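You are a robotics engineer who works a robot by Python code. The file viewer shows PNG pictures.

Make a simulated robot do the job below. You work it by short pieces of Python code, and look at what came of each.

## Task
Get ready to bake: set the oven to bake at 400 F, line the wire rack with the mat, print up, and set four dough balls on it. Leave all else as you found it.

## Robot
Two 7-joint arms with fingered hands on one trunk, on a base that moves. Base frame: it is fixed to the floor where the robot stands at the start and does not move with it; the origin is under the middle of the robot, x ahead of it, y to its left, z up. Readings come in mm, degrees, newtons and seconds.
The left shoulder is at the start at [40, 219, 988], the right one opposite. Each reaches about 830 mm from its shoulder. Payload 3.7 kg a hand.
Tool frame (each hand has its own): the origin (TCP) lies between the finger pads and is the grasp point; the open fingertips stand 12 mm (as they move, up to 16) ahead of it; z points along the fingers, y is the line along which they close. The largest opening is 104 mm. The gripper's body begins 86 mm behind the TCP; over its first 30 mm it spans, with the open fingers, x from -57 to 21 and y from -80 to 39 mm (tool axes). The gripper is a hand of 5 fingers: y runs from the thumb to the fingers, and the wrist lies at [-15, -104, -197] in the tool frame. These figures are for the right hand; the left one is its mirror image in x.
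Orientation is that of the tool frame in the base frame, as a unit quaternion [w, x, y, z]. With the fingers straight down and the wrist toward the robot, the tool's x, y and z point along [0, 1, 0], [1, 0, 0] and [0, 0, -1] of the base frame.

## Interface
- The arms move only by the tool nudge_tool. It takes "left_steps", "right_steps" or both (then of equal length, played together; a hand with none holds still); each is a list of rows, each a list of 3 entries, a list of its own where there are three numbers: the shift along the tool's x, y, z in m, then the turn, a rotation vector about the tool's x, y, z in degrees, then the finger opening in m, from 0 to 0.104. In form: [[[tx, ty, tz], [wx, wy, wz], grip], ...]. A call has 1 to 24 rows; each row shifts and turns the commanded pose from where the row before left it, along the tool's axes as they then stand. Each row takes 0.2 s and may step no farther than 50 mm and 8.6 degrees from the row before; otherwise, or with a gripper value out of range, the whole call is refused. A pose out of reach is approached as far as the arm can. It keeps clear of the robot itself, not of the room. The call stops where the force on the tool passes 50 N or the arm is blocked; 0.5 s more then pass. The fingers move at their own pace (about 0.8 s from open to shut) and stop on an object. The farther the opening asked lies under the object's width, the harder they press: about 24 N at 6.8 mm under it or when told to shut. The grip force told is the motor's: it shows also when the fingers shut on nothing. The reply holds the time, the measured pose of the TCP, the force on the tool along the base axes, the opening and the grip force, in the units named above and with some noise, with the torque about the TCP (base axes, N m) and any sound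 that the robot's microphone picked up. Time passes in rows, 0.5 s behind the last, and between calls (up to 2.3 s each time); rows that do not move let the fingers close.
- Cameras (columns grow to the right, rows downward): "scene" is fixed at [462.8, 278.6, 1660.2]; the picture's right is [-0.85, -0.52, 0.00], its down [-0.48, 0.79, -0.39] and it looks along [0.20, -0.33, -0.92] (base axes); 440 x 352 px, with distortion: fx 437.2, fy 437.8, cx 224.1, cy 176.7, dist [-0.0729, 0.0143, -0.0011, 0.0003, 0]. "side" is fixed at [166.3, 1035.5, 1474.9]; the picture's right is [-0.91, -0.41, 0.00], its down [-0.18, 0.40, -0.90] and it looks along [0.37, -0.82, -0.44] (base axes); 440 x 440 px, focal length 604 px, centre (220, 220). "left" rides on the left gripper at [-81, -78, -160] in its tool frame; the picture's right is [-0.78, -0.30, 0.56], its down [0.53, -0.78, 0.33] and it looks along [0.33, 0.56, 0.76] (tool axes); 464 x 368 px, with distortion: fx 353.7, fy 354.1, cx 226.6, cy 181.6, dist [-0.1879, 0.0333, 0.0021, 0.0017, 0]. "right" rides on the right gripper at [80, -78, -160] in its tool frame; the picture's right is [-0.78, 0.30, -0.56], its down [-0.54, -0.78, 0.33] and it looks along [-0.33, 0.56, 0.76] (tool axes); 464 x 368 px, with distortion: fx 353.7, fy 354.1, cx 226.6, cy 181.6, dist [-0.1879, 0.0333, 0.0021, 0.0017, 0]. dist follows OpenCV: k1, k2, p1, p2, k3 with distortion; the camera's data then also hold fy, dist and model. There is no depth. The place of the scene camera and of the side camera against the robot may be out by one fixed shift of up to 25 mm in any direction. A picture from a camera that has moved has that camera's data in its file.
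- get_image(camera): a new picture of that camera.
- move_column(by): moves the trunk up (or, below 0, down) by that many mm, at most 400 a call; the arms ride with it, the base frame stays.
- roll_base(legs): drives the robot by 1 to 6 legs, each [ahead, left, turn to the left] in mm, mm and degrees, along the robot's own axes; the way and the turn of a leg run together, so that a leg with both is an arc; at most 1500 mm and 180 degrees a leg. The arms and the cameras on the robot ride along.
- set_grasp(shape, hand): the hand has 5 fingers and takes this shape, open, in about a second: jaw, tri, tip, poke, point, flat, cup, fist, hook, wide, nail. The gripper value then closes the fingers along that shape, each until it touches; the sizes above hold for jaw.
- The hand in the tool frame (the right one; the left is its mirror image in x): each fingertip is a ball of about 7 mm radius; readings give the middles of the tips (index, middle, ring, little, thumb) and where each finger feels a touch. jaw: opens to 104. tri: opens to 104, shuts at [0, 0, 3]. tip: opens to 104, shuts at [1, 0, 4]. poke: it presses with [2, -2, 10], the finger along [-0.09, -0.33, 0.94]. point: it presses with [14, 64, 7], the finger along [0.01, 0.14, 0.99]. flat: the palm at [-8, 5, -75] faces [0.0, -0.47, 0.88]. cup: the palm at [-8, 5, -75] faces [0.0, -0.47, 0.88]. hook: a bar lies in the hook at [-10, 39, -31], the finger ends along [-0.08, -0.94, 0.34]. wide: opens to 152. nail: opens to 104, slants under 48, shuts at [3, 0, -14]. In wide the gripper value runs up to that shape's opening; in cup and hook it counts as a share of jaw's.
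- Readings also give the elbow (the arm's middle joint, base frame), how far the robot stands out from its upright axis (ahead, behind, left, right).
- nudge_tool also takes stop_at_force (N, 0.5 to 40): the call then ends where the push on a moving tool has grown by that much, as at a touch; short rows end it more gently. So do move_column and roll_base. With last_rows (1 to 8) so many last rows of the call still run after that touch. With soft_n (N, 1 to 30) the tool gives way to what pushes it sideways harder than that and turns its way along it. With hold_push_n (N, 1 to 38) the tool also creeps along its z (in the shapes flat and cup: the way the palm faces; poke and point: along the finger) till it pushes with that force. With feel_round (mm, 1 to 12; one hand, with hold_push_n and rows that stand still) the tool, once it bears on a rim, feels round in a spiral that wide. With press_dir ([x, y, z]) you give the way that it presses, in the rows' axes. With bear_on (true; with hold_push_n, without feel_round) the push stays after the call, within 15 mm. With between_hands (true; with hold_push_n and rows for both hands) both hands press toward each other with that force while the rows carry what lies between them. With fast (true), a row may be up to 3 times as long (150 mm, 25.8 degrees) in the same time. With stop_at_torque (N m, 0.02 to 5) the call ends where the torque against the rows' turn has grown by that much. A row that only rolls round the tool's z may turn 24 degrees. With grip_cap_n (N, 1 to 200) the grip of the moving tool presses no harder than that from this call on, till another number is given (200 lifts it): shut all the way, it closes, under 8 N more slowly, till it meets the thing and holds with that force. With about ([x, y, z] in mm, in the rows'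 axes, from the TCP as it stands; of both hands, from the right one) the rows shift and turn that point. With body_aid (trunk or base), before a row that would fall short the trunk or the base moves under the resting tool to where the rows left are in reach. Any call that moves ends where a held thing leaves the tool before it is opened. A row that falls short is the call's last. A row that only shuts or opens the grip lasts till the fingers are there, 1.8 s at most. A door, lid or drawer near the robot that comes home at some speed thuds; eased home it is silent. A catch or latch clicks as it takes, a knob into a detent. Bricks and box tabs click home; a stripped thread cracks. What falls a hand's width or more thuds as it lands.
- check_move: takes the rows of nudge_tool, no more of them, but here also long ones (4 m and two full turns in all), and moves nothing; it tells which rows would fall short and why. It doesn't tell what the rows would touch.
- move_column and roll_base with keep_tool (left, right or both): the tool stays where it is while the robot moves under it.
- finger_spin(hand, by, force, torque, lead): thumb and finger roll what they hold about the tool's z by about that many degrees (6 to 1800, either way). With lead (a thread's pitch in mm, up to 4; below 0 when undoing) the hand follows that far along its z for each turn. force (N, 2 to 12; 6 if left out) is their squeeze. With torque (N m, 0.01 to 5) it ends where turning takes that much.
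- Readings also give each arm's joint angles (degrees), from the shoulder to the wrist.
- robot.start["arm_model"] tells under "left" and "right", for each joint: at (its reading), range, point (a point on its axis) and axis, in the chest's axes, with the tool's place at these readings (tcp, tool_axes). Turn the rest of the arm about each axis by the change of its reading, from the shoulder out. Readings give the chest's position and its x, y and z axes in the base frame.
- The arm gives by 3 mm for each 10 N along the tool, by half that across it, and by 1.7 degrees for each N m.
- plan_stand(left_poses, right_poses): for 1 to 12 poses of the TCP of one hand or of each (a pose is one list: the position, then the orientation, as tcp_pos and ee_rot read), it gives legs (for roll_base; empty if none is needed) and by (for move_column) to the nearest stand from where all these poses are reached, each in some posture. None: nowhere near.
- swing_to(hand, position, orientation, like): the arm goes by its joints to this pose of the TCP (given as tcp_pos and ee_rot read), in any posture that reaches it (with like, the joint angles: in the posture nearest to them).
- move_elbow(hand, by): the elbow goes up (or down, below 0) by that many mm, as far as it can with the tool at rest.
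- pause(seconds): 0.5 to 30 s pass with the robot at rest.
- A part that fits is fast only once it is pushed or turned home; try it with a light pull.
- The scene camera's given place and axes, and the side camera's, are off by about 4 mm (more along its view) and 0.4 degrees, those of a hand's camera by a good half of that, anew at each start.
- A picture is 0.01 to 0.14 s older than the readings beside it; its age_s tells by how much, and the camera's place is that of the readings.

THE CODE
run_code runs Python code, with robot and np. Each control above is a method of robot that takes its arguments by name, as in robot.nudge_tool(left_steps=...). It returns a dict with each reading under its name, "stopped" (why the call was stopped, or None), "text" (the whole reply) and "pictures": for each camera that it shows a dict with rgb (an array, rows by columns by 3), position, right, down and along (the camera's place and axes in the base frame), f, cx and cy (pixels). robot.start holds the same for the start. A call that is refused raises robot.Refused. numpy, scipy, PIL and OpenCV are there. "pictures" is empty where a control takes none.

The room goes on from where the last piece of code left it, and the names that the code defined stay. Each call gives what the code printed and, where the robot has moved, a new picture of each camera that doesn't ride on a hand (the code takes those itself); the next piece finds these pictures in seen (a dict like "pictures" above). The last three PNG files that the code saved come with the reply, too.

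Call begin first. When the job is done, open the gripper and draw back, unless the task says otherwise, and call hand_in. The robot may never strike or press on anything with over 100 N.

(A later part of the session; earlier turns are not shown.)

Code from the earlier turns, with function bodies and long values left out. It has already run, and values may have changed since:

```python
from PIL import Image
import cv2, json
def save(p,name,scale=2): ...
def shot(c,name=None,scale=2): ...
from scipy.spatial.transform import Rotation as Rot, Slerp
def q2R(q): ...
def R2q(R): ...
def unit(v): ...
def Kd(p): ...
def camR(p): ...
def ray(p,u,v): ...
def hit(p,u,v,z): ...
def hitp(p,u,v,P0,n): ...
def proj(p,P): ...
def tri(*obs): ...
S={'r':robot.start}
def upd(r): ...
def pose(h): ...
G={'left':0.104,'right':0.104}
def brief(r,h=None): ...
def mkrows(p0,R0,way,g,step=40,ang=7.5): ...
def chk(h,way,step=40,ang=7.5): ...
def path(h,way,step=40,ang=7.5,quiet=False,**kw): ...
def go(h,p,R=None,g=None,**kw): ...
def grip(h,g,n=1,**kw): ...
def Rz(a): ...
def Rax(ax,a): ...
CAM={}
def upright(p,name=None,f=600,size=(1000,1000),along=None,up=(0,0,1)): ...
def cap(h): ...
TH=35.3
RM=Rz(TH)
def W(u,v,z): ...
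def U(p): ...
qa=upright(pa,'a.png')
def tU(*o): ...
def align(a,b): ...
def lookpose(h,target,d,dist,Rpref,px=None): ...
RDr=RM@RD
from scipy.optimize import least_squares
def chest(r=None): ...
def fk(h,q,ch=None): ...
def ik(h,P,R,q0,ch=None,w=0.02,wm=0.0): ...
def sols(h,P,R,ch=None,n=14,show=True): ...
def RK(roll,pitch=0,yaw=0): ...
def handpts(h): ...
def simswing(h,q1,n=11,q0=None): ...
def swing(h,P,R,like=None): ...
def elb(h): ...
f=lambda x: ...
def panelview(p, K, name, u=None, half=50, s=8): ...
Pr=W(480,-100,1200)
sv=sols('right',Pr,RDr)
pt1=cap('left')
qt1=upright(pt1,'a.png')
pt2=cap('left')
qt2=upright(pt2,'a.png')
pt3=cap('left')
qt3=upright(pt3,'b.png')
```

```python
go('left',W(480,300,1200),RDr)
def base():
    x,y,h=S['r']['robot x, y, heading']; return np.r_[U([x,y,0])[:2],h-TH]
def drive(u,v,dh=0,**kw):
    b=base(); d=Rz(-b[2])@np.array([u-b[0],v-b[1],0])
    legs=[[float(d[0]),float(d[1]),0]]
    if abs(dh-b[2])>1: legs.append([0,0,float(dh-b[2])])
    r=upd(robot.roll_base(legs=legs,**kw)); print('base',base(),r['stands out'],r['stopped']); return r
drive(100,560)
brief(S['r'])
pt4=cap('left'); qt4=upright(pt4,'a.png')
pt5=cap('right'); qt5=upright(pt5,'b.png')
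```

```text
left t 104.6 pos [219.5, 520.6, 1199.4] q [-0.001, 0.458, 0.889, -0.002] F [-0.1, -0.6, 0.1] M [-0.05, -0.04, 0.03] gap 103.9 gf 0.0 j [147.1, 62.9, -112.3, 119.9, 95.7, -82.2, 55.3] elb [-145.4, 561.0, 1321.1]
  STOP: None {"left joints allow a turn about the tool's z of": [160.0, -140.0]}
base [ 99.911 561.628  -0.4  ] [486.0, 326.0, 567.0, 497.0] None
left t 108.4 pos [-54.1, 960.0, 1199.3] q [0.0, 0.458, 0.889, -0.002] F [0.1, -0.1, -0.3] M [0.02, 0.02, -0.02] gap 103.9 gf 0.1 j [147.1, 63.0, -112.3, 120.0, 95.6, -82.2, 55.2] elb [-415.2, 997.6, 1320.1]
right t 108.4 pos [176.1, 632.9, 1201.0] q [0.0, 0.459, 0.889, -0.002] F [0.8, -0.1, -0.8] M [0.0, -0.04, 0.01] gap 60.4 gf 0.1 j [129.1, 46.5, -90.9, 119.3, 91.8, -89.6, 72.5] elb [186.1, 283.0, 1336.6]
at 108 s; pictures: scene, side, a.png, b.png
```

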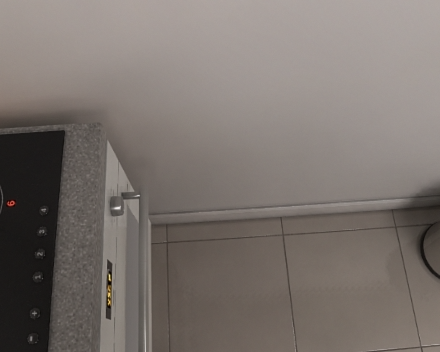

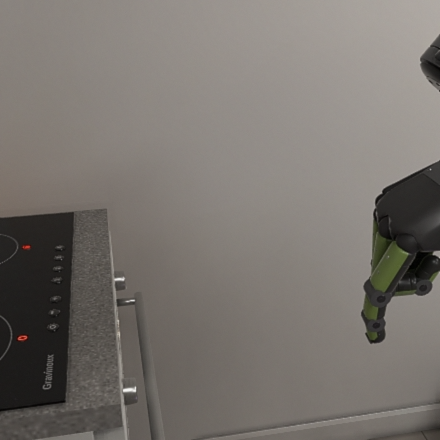

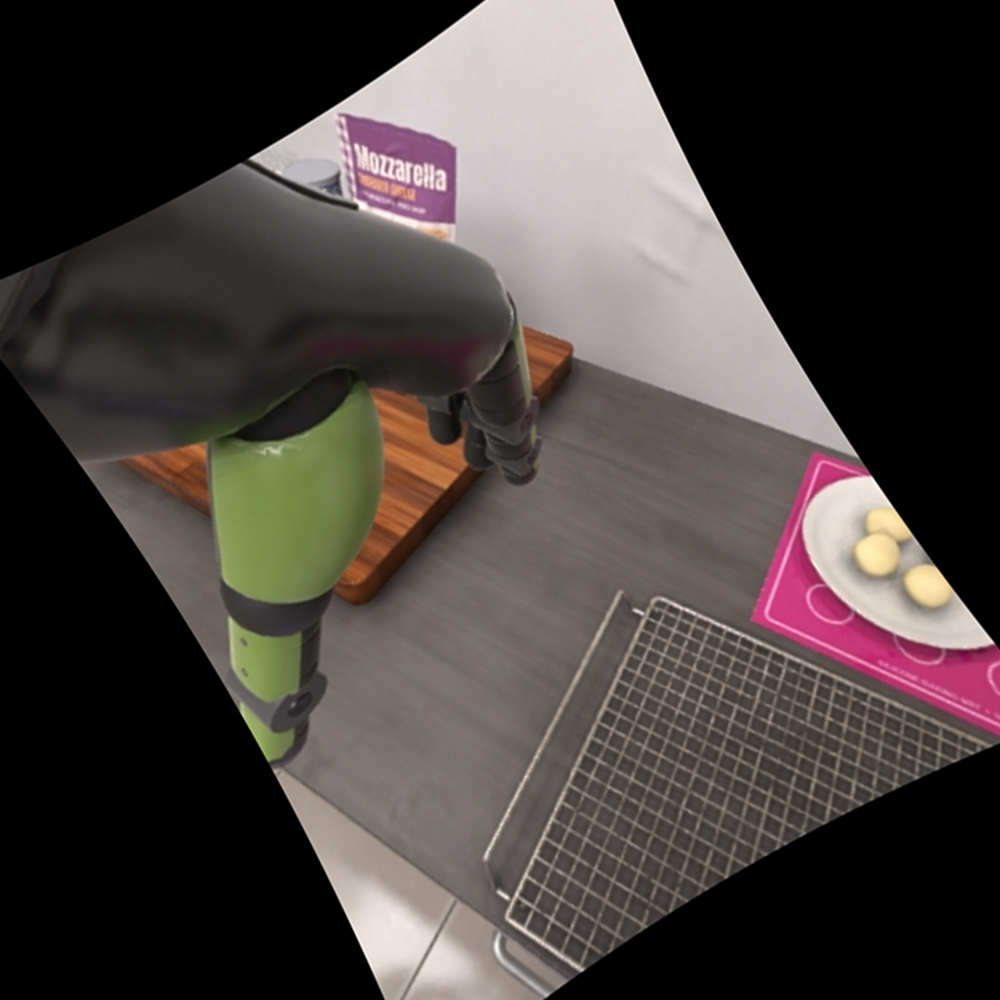

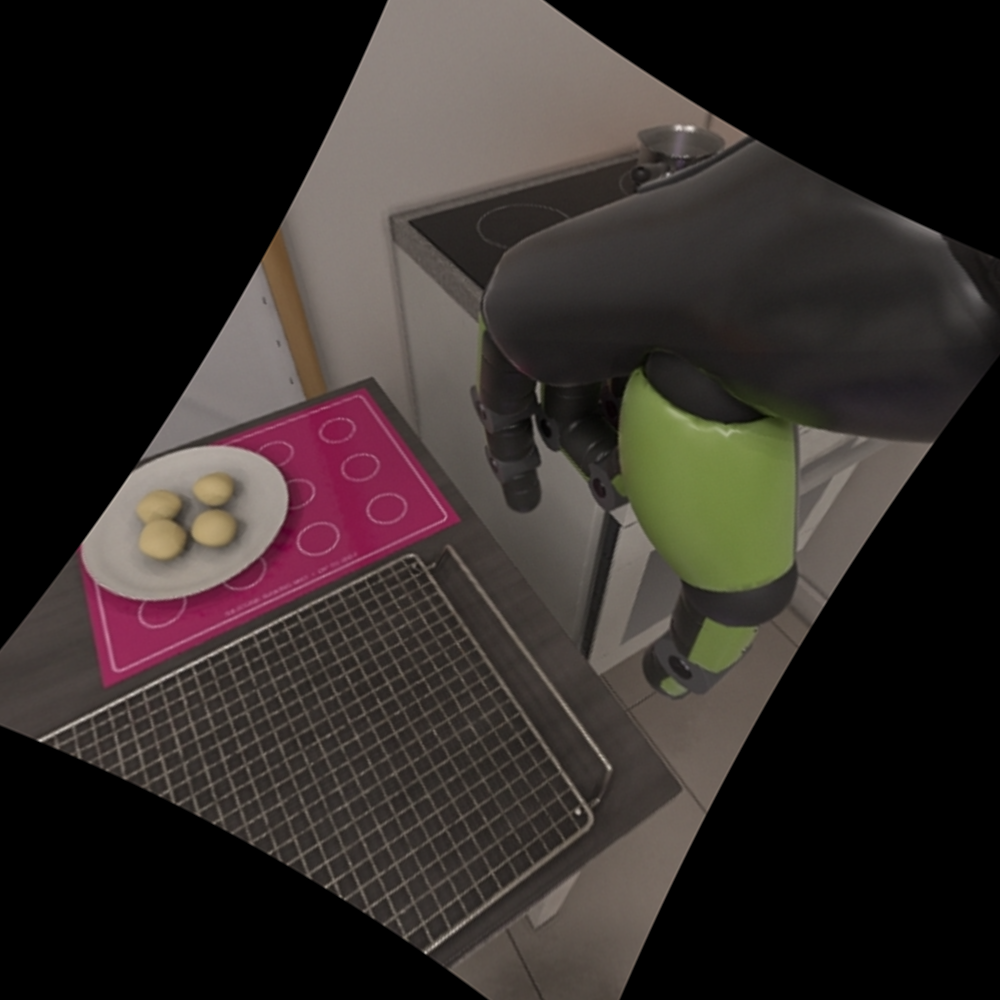

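```python
from PIL import ImageDraw
def ortho(p,z,ur=(440,1080),vr=(280,1000),s=1.6,name=None,grid=50,gain=1.0,marks=()):
    us=np.arange(ur[1],ur[0],-1/s); vs=np.arange(vr[1],vr[0],-1/s)
    vv,uu=np.meshgrid(vs,us)
    Pts=np.stack([uu,vv,np.full_like(uu,z)],-1).reshape(-1,3)@RM.T
    c=(Pts-np.array(p['position']))@camR(p)
    bad=((c[:,2]<=1)|(np.hypot(c[:,0],c[:,1])>1.3*c[:,2])).reshape(uu.shape)
    K,d=Kd(p); x=c[:,0]/np.maximum(c[:,2],1); y=c[:,1]/np.maximum(c[:,2],1); r2=x*x+y*y
    k=1+d[0]*r2+d[1]*r2*r2
    xd=x*k+2*d[2]*x*y+d[3]*(r2+2*x*x); yd=y*k+d[2]*(r2+2*y*y)+2*d[3]*x*y
    im=cv2.remap(p['rgb'],(K[0,0]*xd+K[0,2]).reshape(uu.shape).astype(np.float32),(K[1,1]*yd+K[1,2]).reshape(uu.shape).astype(np.float32),cv2.INTER_CUBIC)
    im[bad]=0; im=np.clip(im*float(gain),0,255).astype(np.uint8)
    if name:
        I=Image.fromarray(im); D=ImageDraw.Draw(I,'RGBA')
        if grid:
            for u in range(int(np.ceil(ur[0]/grid))*grid,int(ur[1]),grid):
                y_=(ur[1]-u)*s; D.line([(0,y_),(I.width,y_)],fill=(0,255,255,70)); D.text((2,y_),str(u),fill=(255,255,0))
            for v in range(int(np.ceil(vr[0]/grid))*grid,int(vr[1]),grid):
                x_=(vr[1]-v)*s; D.line([(x_,0),(x_,I.height)],fill=(0,255,255,70)); D.text((x_+2,2),str(v),fill=(255,255,0))
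        for m in marks:
            x_=(vr[1]-m[1])*s;y_=(ur[1]-m[0])*s; D.ellipse([x_-3,y_-3,x_+3,y_+3],outline=(0,255,0))
        I.save(name)
    return im
print('mat near left');tU((qt4,752,619),(qt5,105,687))
print('mat near right');tU((qt1,724,598),(qt5,461,520))
print('mat far right');tU((qt1,866,477),(qt5,364,383))
print('mat far left');tU((qt4,813,452),(qt1,637,335))
print('table corner');tU((qt1,470,861),(qt5,682,786))
print('rack nr');tU((qt1,424,748),(qt5,592,818),(qt2,553,777))
print('rack fl');tU((qt4,657,598),(qt2,792,361),(qa,525,650))
print('rack nl');tU((qt4,508,918),(qt3,680,423))
print('handle');tU((qt4,622,592),(qt2,768,331)); tU((qt5,611,771),(qt2,589,825)); tU((qt5,450,547),(qt2,964,799))
print('balls');tU((qt4,877,554),(qt5,163,540),(qt1,610,390));tU((qt4,928,586),(qt5,214,527),(qt1,632,416))
ortho(pt5,866,name='a.png',gain=1.4); ortho(pt4,866,name='b.png');
```

```text
mat near left
[787.778 677.391 863.198] [1.3, 1.3]
mat near right
[788.605 329.094 864.811] [1.4, 1.4]
mat far right
[1046.761  328.22   864.371] [1.9, 1.9]
mat far left
[1046.99   679.285  862.219] [1.8, 1.8]
table corner
[470.808 307.566 859.497] [0.4, 0.4]
rack nr
[486.402 385.984 883.608] [0.8, 0.5, 1.2]
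rack fl
[754.005 759.571 883.598] [2.5, 0.5, 2.1]
rack nl
[474.747 752.569 882.62 ] [0.7, 0.7]
handle
[732.218 788.057 896.931] [0.5, 0.5]
[505.589 355.778 886.003] [1.1, 1.1]
[745.441 363.322 893.385] [2.0, 2.0]
balls
[903.874 597.821 886.507] [0.4, 2.7, 2.3]
[894.018 550.604 883.745] [0.5, 0.7, 1.1]
at 108 s; pictures: a.png, b.png
```

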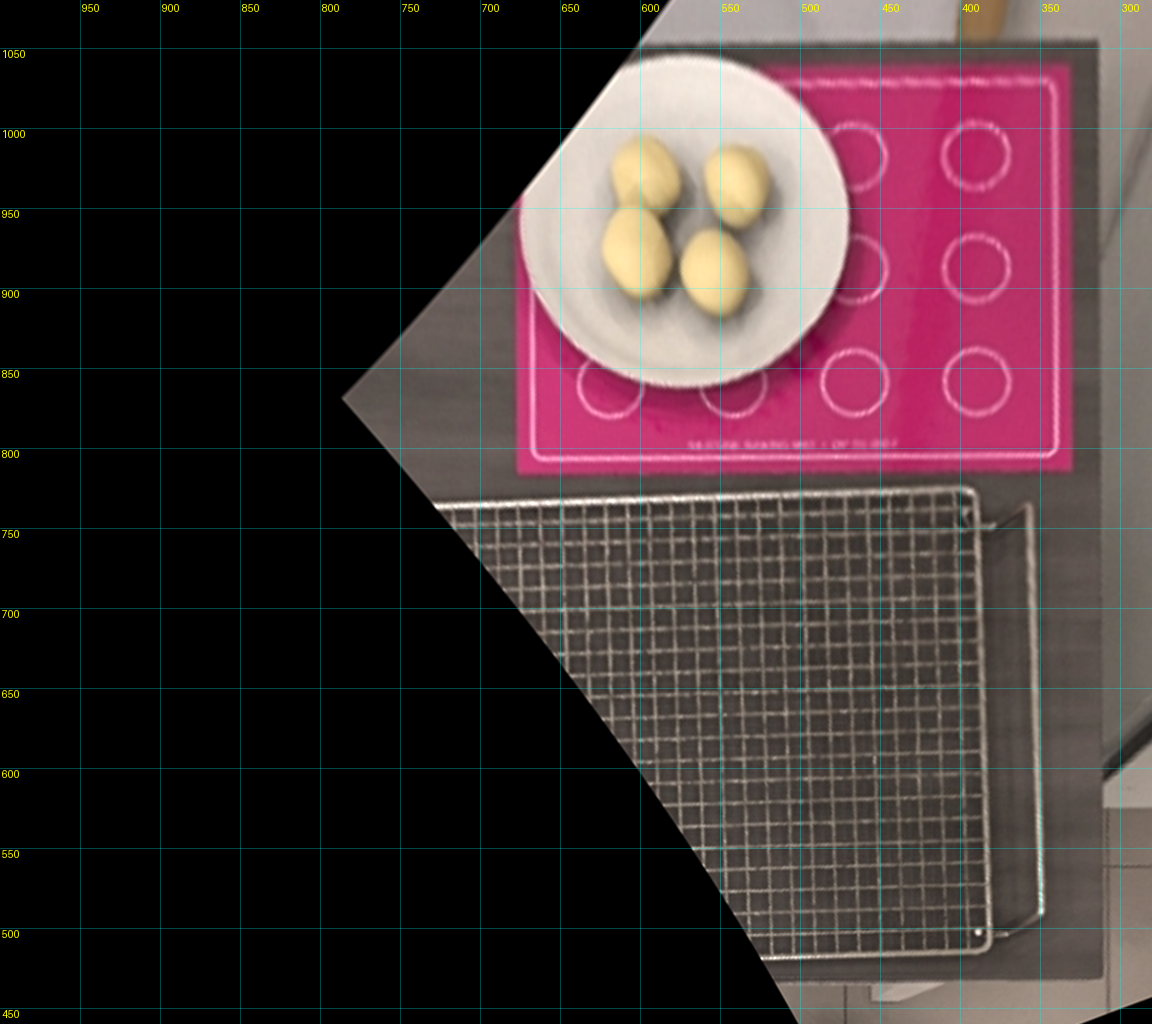

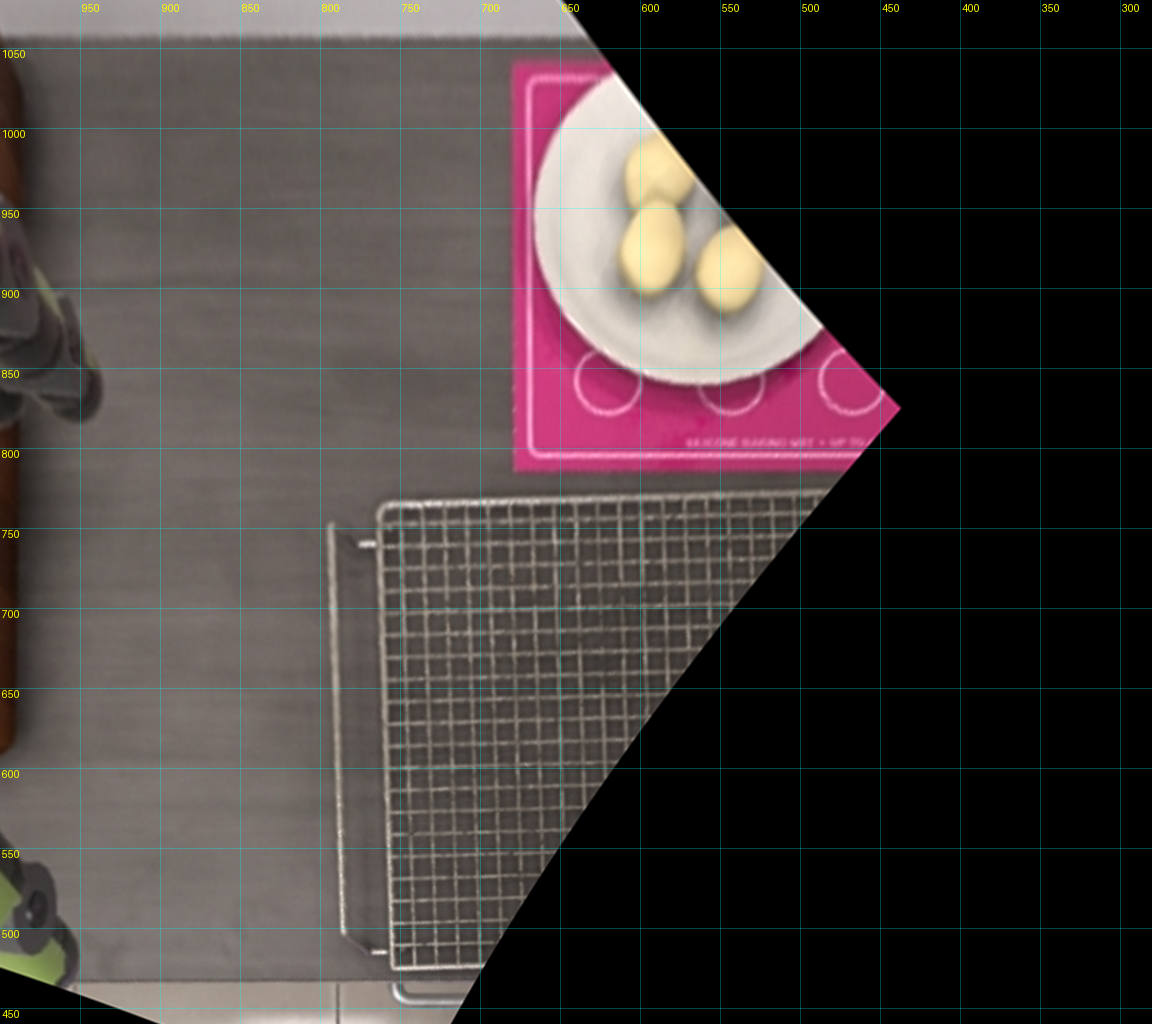

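```python
for yaw in (-110,-130):
  for tilt in (0,20):
    Rt=Rz(yaw)@Rax(W(0,1,0),tilt)@RDr
    Pt=W(380,830,1100)
    print(yaw,tilt,np.round(RM.T@Rt@CAM['left'][1][:,2],2),np.round(U(Pt+Rt@CAM['left'][0])),robot.check_move(left_steps=mkrows(*pose('left'),[(Pt,Rt)],0.104))['text'].split('\n')[0])
```

```text
-110 0 [ 0.12 -0.64 -0.76] [ 332.  930. 1260.] every row is in reach
-110 20 [ 0.22 -0.36 -0.91] [ 311.  874. 1277.] every row is in reach
-130 0 [-0.1  -0.64 -0.76] [ 369.  941. 1260.] every row is in reach
-130 20 [ 0.09 -0.41 -0.91] [ 331.  895. 1277.] every row is in reach
at 108 s; pictures: scene, side
```

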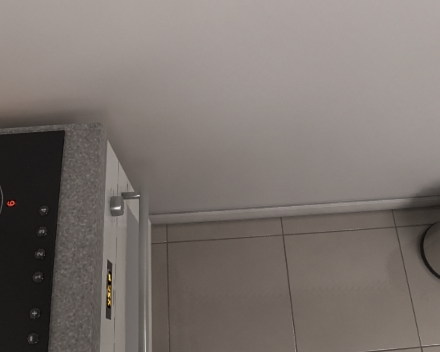

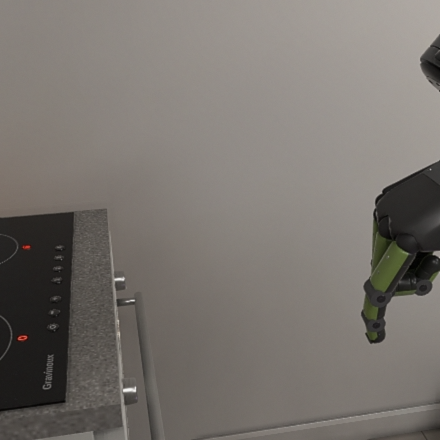

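```python
go('left',W(400,830,1100),Rz(-130)@RDr)
pb1=cap('left'); qb1=upright(pb1,'a.png')
```

```text
left t 112.3 pos [-153.8, 909.1, 1100.2] q [0.001, 0.999, -0.043, 0.0] F [-0.2, 0.3, 0.7] M [0.0, 0.01, 0.0] gap 103.9 gf 0.1 j [122.2, 71.2, -106.7, 112.4, 142.0, -96.7, -83.9] elb [-421.8, 1018.6, 1248.4]
  STOP: None {"left joints allow a turn about the tool's z of": [110.0, -100.0]}
at 112 s; pictures: scene, side, a.png
```

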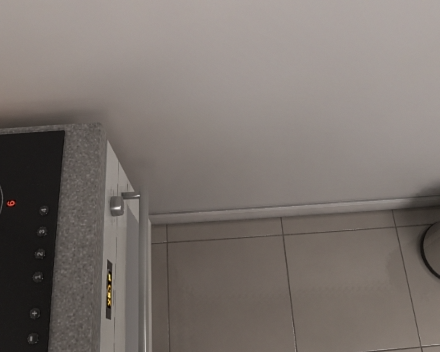

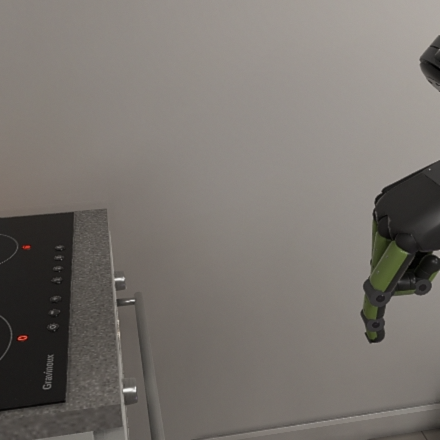

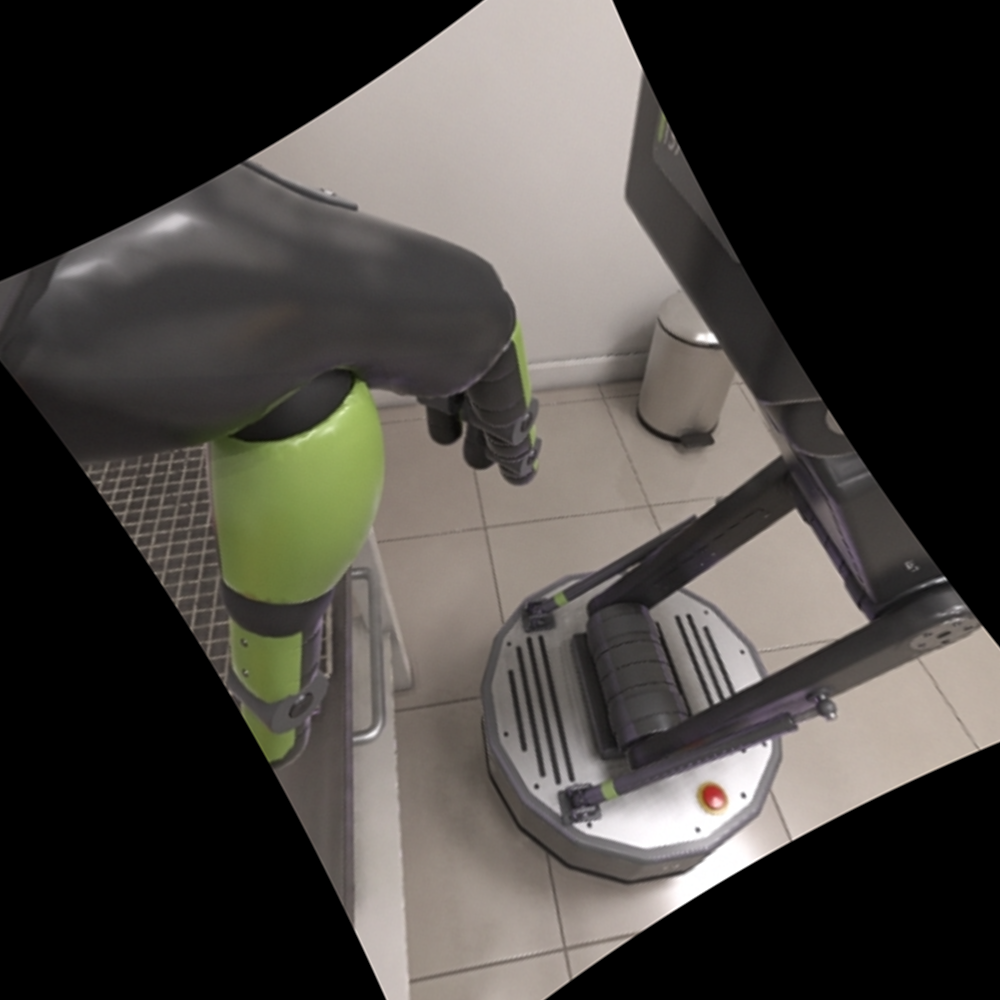

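```python
b=base()
for z in (150,200,250):
    pts=np.array([U(hit(qb1,*uv,z)) for uv in [(482,700),(497,640),(525,600),(575,574),(755,645),(780,700),(770,790),(700,845),(645,862),(560,840),(490,750)]])
    x=least_squares(lambda x:np.hypot(pts[:,0]-x[0],pts[:,1]-x[1])-x[2],[100,560,280]).x; print(z,x)
print([round(float(np.linalg.norm(U(hit(qb1,*uv,0))[:2]-b[:2]))) for uv in [(490,780),(520,830),(570,868),(630,883),(690,872)]])
for v in (480,560,640,700): print(v,U(hitp(qb1,626,195,W(0,v,0),W(0,1,0))),U(hitp(qb1,757,400,W(0,v,0),W(0,1,0))))
print('leg',U(hit(qb1,395,690,0)),U(hit(qb1,412,686,0)))
```

```text
150 [ 70.538 520.444 281.231]
200 [ 84.9   539.435 268.553]
250 [ 99.261 558.426 255.875]
[254, 245, 241, 244, 256]
480 [ 214.274  480.    1059.175] [ 26.507 480.    828.678]
560 [ 244.568  560.    1093.817] [ 89.337 560.    903.259]
640 [ 274.862  640.    1128.459] [152.166 640.    977.841]
700 [ 297.583  700.    1154.44 ] [ 199.288  700.    1033.777]
leg [527.954 376.549   0.   ] [490.874 373.445   0.   ]
at 112 s; pictures: none, as the robot has not moved
```

```python
go('left',W(500,830,1150),Rz(-30)@RDr)
drive(250,590)
print(U(pose('left')[0]),U(pose('right')[0]))
PLc=W(920,568,880)
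Pl1,Rl1=lookpose('left',PLc,W(0.55,-0.2,-0.8),340,Rz(-50)@RDr,px=(310,130))
Pr1,Rr1=lookpose('right',PLc,W(0.6,0.4,-0.7),340,Rz(55)@RDr,px=(150,130))
print(U(Pl1),U(Pr1))
print(chk('left',[(Pl1,Rl1)]));print(chk('right',[(Pr1,Rr1)]))
```

```text
left t 116.1 pos [-70.9, 964.5, 1151.0] q [0.0, 0.672, 0.741, 0.003] F [0.3, 0.5, -0.5] M [0.0, 0.0, 0.04] gap 103.9 gf 0.0 j [137.7, 75.8, -109.2, 121.0, 102.8, -71.7, 17.5] elb [-455.6, 1004.8, 1253.3]
  STOP: None {"left joints allow a turn about the tool's z of": [180.0, -160.0]}
base [240.057 590.318  -0.1  ] [480.0, 327.0, 592.0, 497.0] stopped in leg 1: the robot was blocked (the scanner: something stands in the base's way); the commanded pose is now the measured one
[ 641.344  854.751 1151.5  ] [ 651.326  440.89  1199.8  ]
[ 858.207  670.495 1010.263] [858.946 440.6   985.759]
every row is in reach
left fingertips at the last pose, as now bent (base frame): [[370.0, 1032.0, 1005.0], [373.0, 1048.0, 1007.0], [376.0, 1064.0, 1014.0], [375.0, 1075.0, 1036.0], [255.0, 1050.0, 1011.0]]
every row is in reach
right fingertips at the last pose, as now bent (base frame): [[450.0, 894.0, 988.0], [447.0, 845.0, 1033.0], [461.0, 840.0, 1044.0], [471.0, 837.0, 1051.0], [444.0, 818.0, 978.0]]
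at 122 s; pictures: scene, side
```

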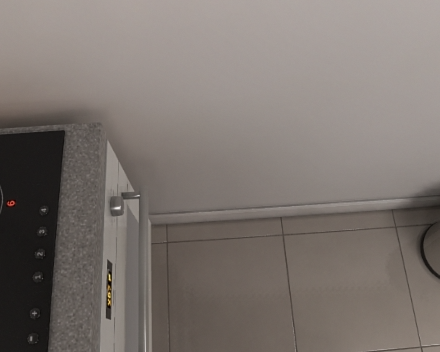

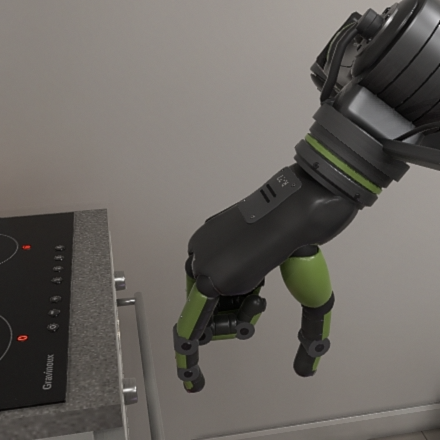

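```python
go('left',Pl1,Rl1); go('right',Pr1,Rr1)
pp1=cap('left'); pp2=cap('right'); save(pp1,'a.png'); save(pp2,'b.png')
```

```text
left t 124.9 pos [314.5, 1044.0, 1009.6] q [-0.08, 0.741, 0.663, 0.062] F [-0.6, -0.1, -0.4] M [0.02, -0.01, 0.0] gap 103.9 gf 0.0 j [107.0, 25.2, -113.3, 79.8, 88.6, -45.4, 14.1] elb [-69.8, 1079.8, 1269.6]
  STOP: None {"left joints allow a turn about the tool's z of": [60.0, -130.0], 'stops so far': 1}
right t 127.0 pos [445.7, 857.5, 985.9] q [0.077, 0.049, 0.993, 0.068] F [-0.1, -0.4, 0.1] M [-0.01, 0.01, 0.0] gap 60.4 gf 0.1 j [91.3, 41.7, -96.5, 84.2, 89.2, -38.5, -8.8] elb [331.2, 446.7, 1197.2]
  STOP: None {"right joints allow a turn about the tool's z of": [170.0, -70.0], 'stops so far': 1}
at 127 s; pictures: scene, side, a.png, b.png
```

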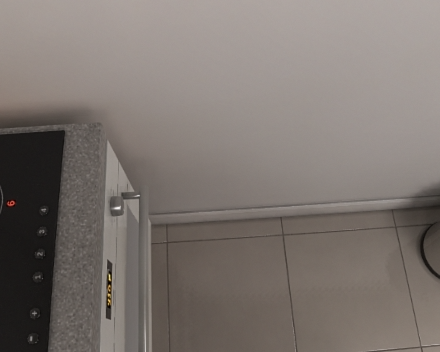

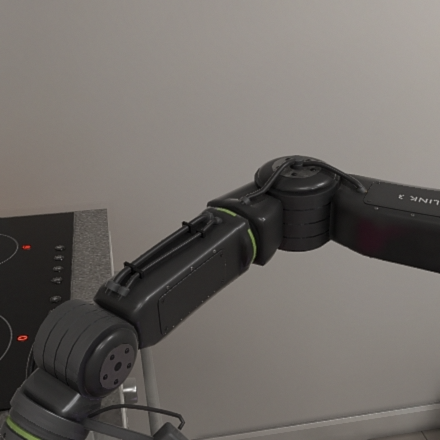

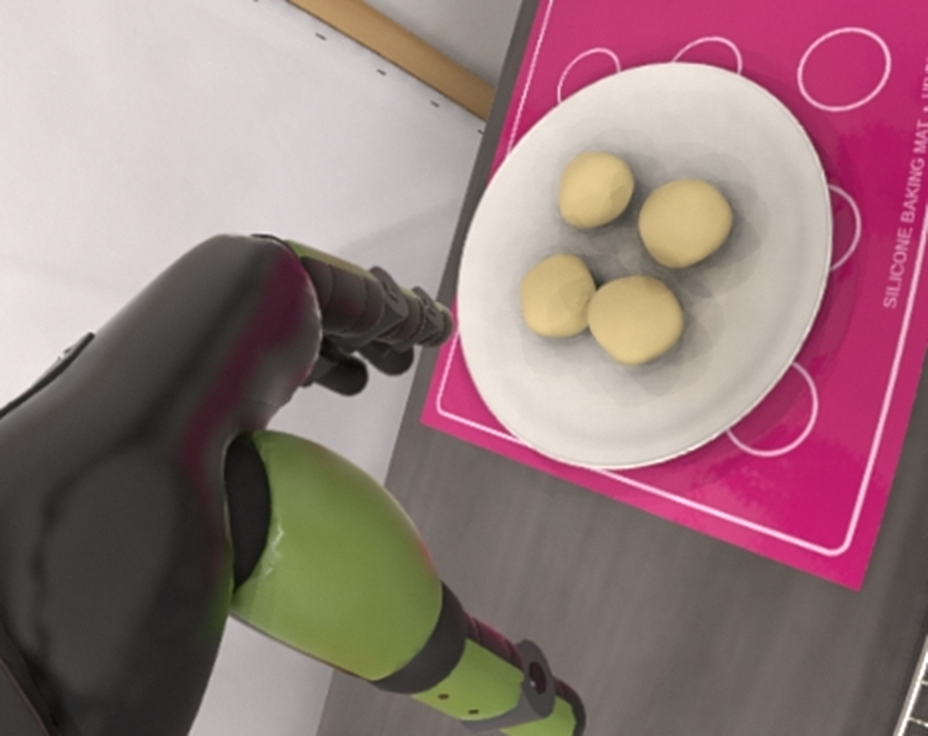

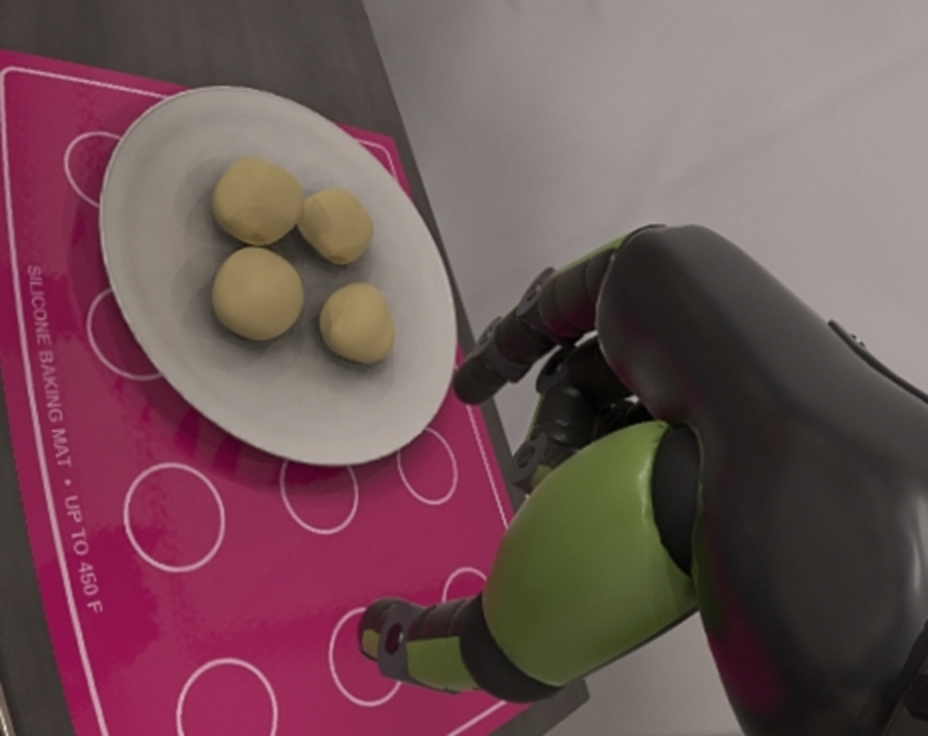

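```python
def rimfit(obs,x0=(920,568,885,98)):
    def f(x):
        o=[]
        for p,pts in obs:
            for uv in pts:
                X=U(hit(p,uv[0],uv[1],x[2])); o.append(np.hypot(X[0]-x[0],X[1]-x[1])-x[3])
        return o
    s=least_squares(f,x0); return s.x,np.abs(s.fun).max()
def half(l): return [((a-0.5)/2,(b-0.5)/2) for a,b in l]
r1=half([(680,62),(600,82),(520,140),(458,280),(480,388),(540,450),(615,470),(700,447),(790,365),(832,230),(800,120),(745,75)])
r2=half([(225,86),(160,102),(100,205),(125,320),(200,414),(330,465),(420,433),(456,340),(420,215),(330,120)])
x,e=rimfit([(pp1,r1),(pp2,r2)]); print(x,e); PL0=x
B=[]
for a_,b_ in zip(half([(596,189),(686,222),(559,295),(636,319)]),half([(358,322),(257,293),(336,226),(257,200)])): B.append(tU((pp1,*a_),(pp2,*b_)))
print('dia',[round(d/2/353*np.linalg.norm(W(*b_)-pp1['position']),1) for d,b_ in zip((76,90,80,91),B)])
print('mat');tU((pp1,420/2,423/2),(pp2,392/2,136/2)); tU((pp1,844/2,69/2),(pp2,174/2,517/2)); tU((pp1,890/2,307/2),(pp2,35/2,265/2))
ortho(pp1,863,ur=(760,1080),vr=(380,720),s=3,name='a.png'); ortho(pp2,863,ur=(760,1080),vr=(300,720),s=2.6,name='b.png',gain=1.4);
```

```text
[922.045 568.583 886.141  98.653] 1.7351283080507045
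[942.962 537.04  886.317] [0.5, 0.5]
[889.847 550.316 886.097] [0.2, 0.2]
[949.518 591.448 883.398] [0.0, 0.0]
[900.415 596.888 888.045] [0.0, 0.0]
dia [np.float64(38.2), np.float64(41.2), np.float64(39.7), np.float64(41.0)]
mat
[1037.487  678.18   866.38 ] [0.2, 0.2]
[842.064 465.551 864.144] [0.4, 0.4]
[803.6   569.716 864.72 ] [0.9, 0.9]
at 127 s; pictures: a.png, b.png
```

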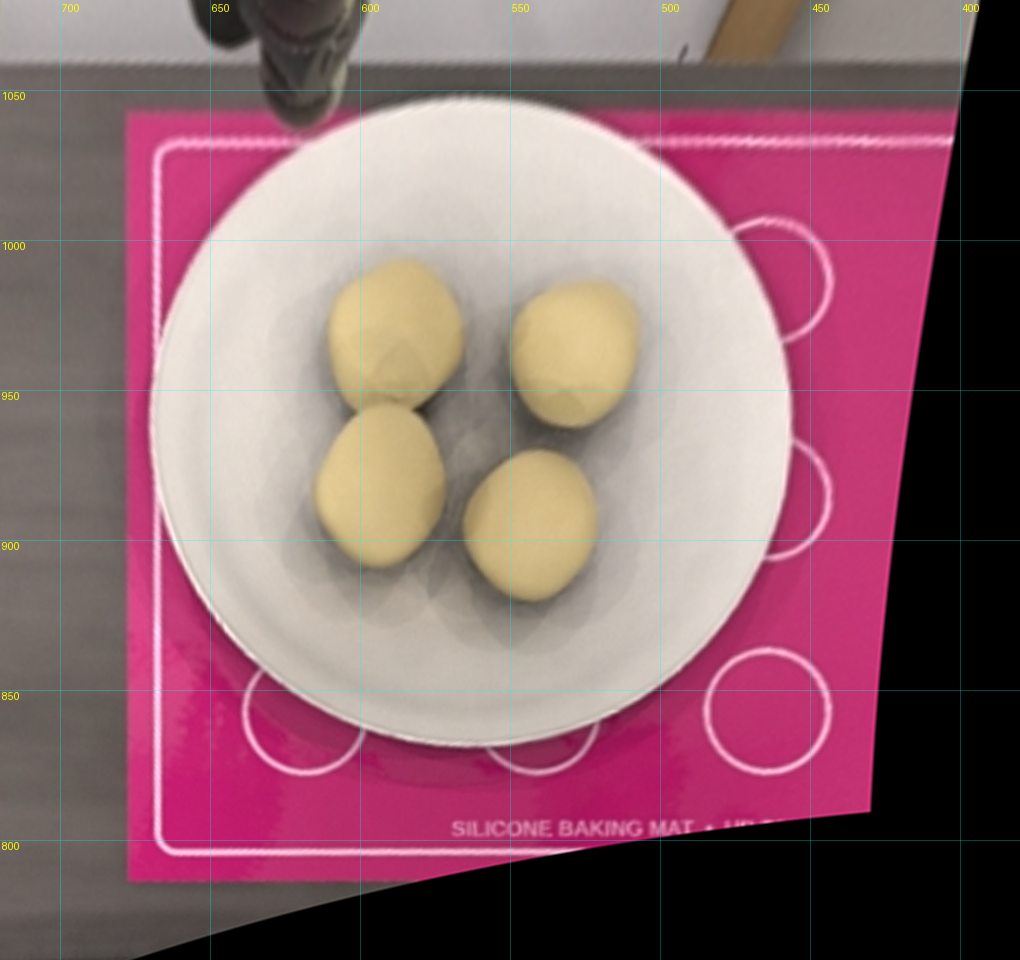

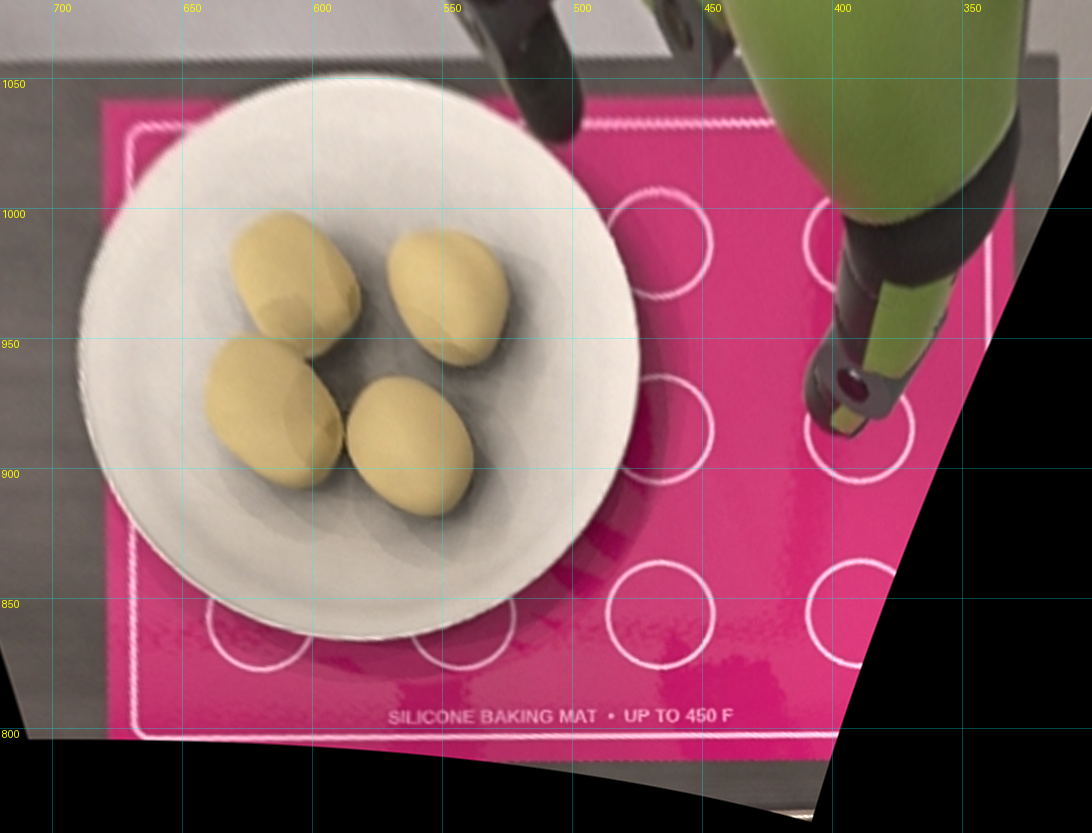

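```python
def both(wl,wr,step=40,ang=7.5,quiet=False,n=None,**kw):
    # one waypoint for each hand, played together
    a,Ra=pose('left'); b,Rb=pose('right')
    gl=wl[2] if len(wl)>2 else G['left']; gr=wr[2] if len(wr)>2 else G['right']
    if n is None: n=max(len(mkrows(a,Ra,[wl],gl,step,ang)),len(mkrows(b,Rb,[wr],gr,step,ang)))
    def rows(p,R,w,g):
        R1=R if w[1] is None else w[1]; rv=Rot.from_matrix(R.T@R1).as_rotvec()/n; dp=(np.array(w[0])-p)/n; o=[]
        for i in range(n):
            o.append([(R.T@dp/1000).tolist(),np.degrees(rv).tolist(),float(g)]); R=R@Rot.from_rotvec(rv).as_matrix()
        return o
    L=rows(a,Ra,wl,gl); Rr=rows(b,Rb,wr,gr); G['left']=gl;G['right']=gr
    for i in range(0,n,24):
        r=upd(robot.nudge_tool(left_steps=L[i:i+24],right_steps=Rr[i:i+24],**kw))
        if r.get('stopped'): break
    if not quiet or r.get('stopped'): st(r)
    return r
def st(r=None,hs=('left','right')):
    r=r or S['r']
    for h in hs:
        print(h,'t',r['time'],'uvz',np.round(U(r[h+'_tcp_pos']),1),'F',np.round(U(r.get(h+'_mean force',r[h+'_force'])),1),'M',np.round(U(r[h+'_moment']),2),'gap',r[h+'_finger_gap'],'gf',r[h+'_grasp_force'],'j',np.round(r[h+'_joint angles']).astype(int))
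    ex={k:v for k,v in r.items() if k not in robot.start and 'mean force' not in k and 'allow a turn' not in k and k!='stops so far'}
    if r.get('stopped') or ex: print('  STOP:',r.get('stopped'),ex)
brief=lambda r,h=None: st(r,[h] if h else ('left','right'))
both((W(780,700,1030),Rz(-15)@RDr),(W(780,400,1030),RDr,0.104))
r=upd(robot.set_grasp(shape='tip',hand='left')); print(r['left_fingertips'],r['right_fingertips'])
drive(240,700)
r=upd(robot.move_column(by=-60)); st(r); print(r['chest position'])
pq1=cap('left'); qq1=upright(pq1,'a.png'); ortho(pq1,863,ur=(560,1080),vr=(600,1250),name='b.png');
```

```text
left t 129.6 uvz [ 776.6  699.  1031.3] F [-0.7  0.1  0.9] M [-0.   -0.02  0.  ] gap 103.9 gf 0.1 j [ 116   37 -116  105   74  -53   61]
right t 129.6 uvz [ 779.4  400.8 1030.5] F [-0.   0.5 -1. ] M [ 0.02 -0.02  0.02] gap 102.0 gf 0.0 j [102  48 -99 108  64 -70  65]
[[-0.3, 58.6, 3.1], [9.3, -2.7, -45.2], [25.2, -8.3, -52.9], [35.8, -9.5, -57.0], [0.1, -59.5, 2.3]] [[-0.1, 56.4, 3.3], [-8.8, -4.0, -47.1], [-25.1, -7.1, -55.3], [-36.7, -8.0, -62.3], [-0.4, -59.5, 2.2]]
base [242.182 697.497  -0.4  ] [606.0, 322.0, 473.0, 507.0] None
left t 133.5 uvz [778.2 811.5 971.7] F [ 0.5  0.7 -0.6] M [ 0.   -0.03 -0.02] gap 104.2 gf 0.0 j [ 116   37 -116  105   74  -53   61]
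right t 133.5 uvz [780.6 510.8 971.6] F [ 0.4 -0.1 -0.2] M [-0.02  0.03 -0.01] gap 102.0 gf 0.2 j [102  48 -99 108  64 -70  66]
[-204.0, 710.2, 1131.0]
at 134 s; pictures: scene, side, a.png, b.png
```

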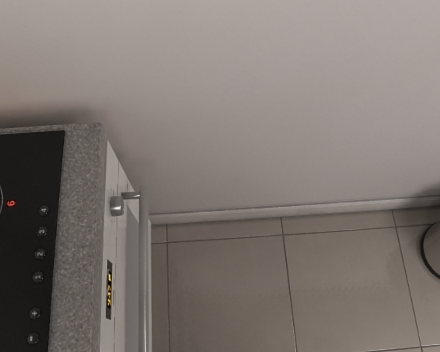

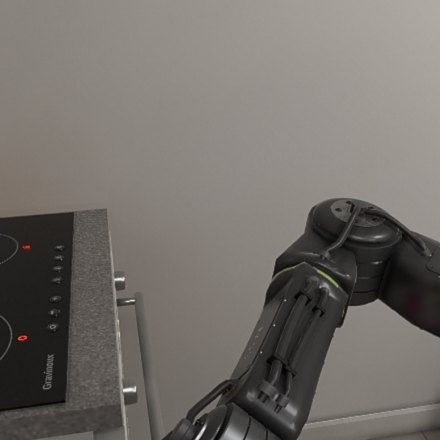

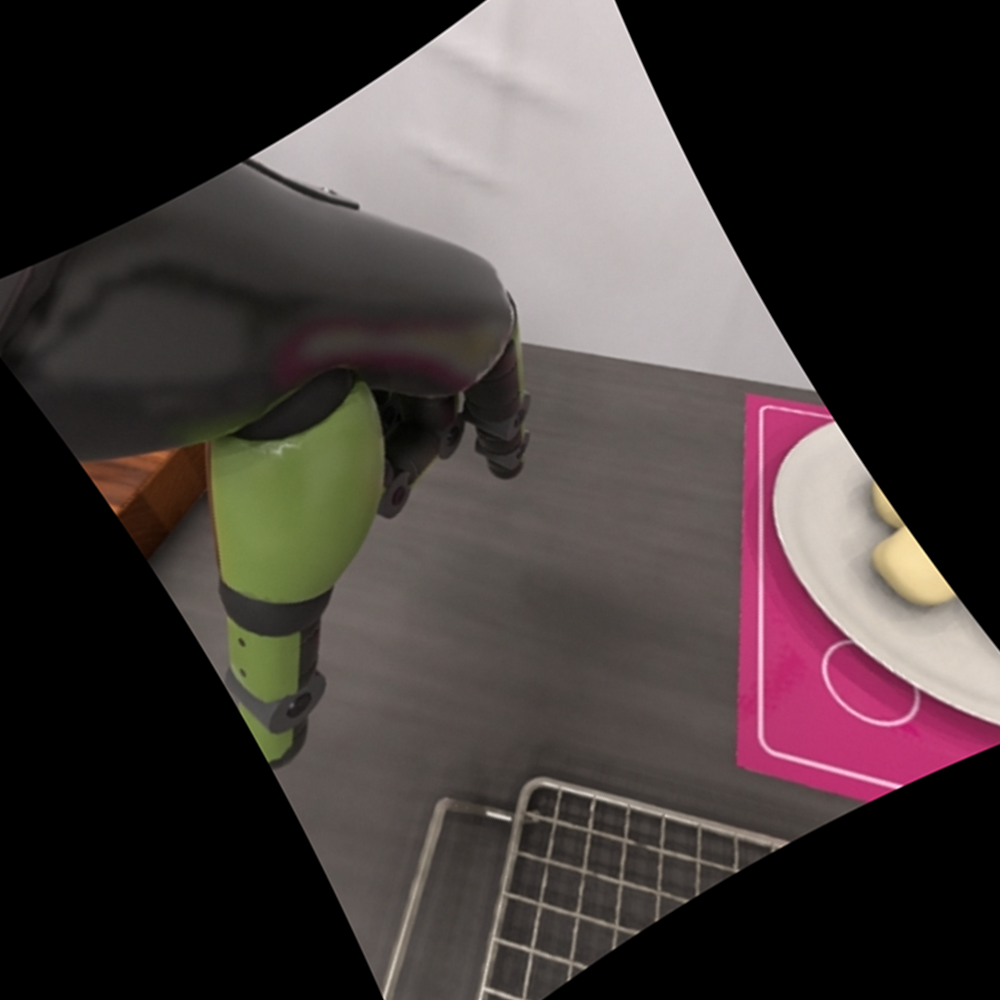

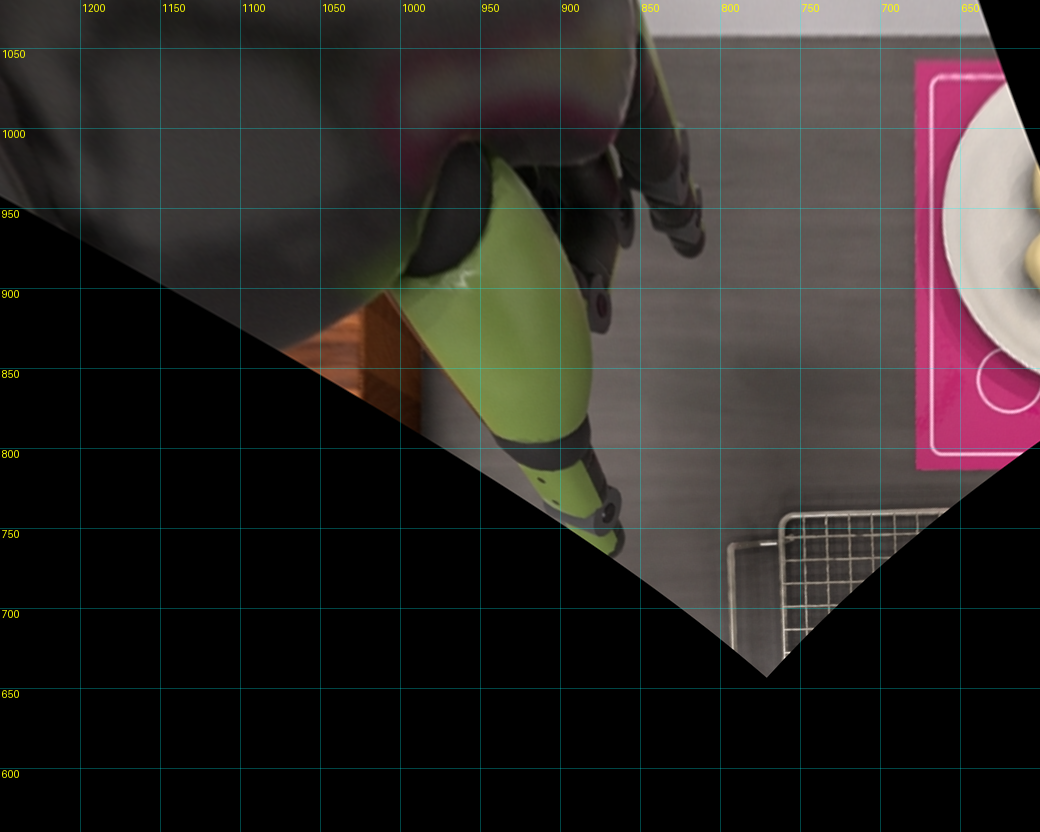

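```python
eu,ev,ez=W(1,0,0),W(0,1,0),W(0,0,1)
RpR=Rax(eu,20)@RDr; RpL=Rax(eu,-20)@RDr
pc=np.array([922,568.6])
def sq(c,off,z): return (W(c[0],c[1]+off,z),RpL,0.104),(W(c[0],c[1]-off,z),RpR,0.104)
for h,i in(('left',0),('right',1)):
    way=[sq(pc,100,940)[i],sq(pc,100,878)[i],sq(pc,87,895)[i],sq((920,825),87,895)[i],sq((920,825),100,875)[i]]
    print(h,robot.check_move(**{h+'_steps':mkrows(*pose(h),way,0.104,50,8.5)})['text'].split('\n')[0])
both(*sq(pc,100,940))
a_=cap('left'); b_=cap('right'); save(a_,'a.png'); save(b_,'b.png')
```

```text
left every row is in reach
right every row is in reach
left t 135.9 uvz [923.5 668.6 938.7] F [-0.2  0.2 -0.4] M [-0.02  0.01  0.04] gap 104.2 gf 0.0 j [  96    9 -106   56   84  -44   62]
right t 135.9 uvz [921.8 468.7 939.7] F [ 0.3 -0.1 -0.3] M [ 0.02 -0.01 -0.01] gap 102.0 gf 0.1 j [ 88  40 -89  63  89 -48  30]
at 136 s; pictures: scene, side, a.png, b.png
```

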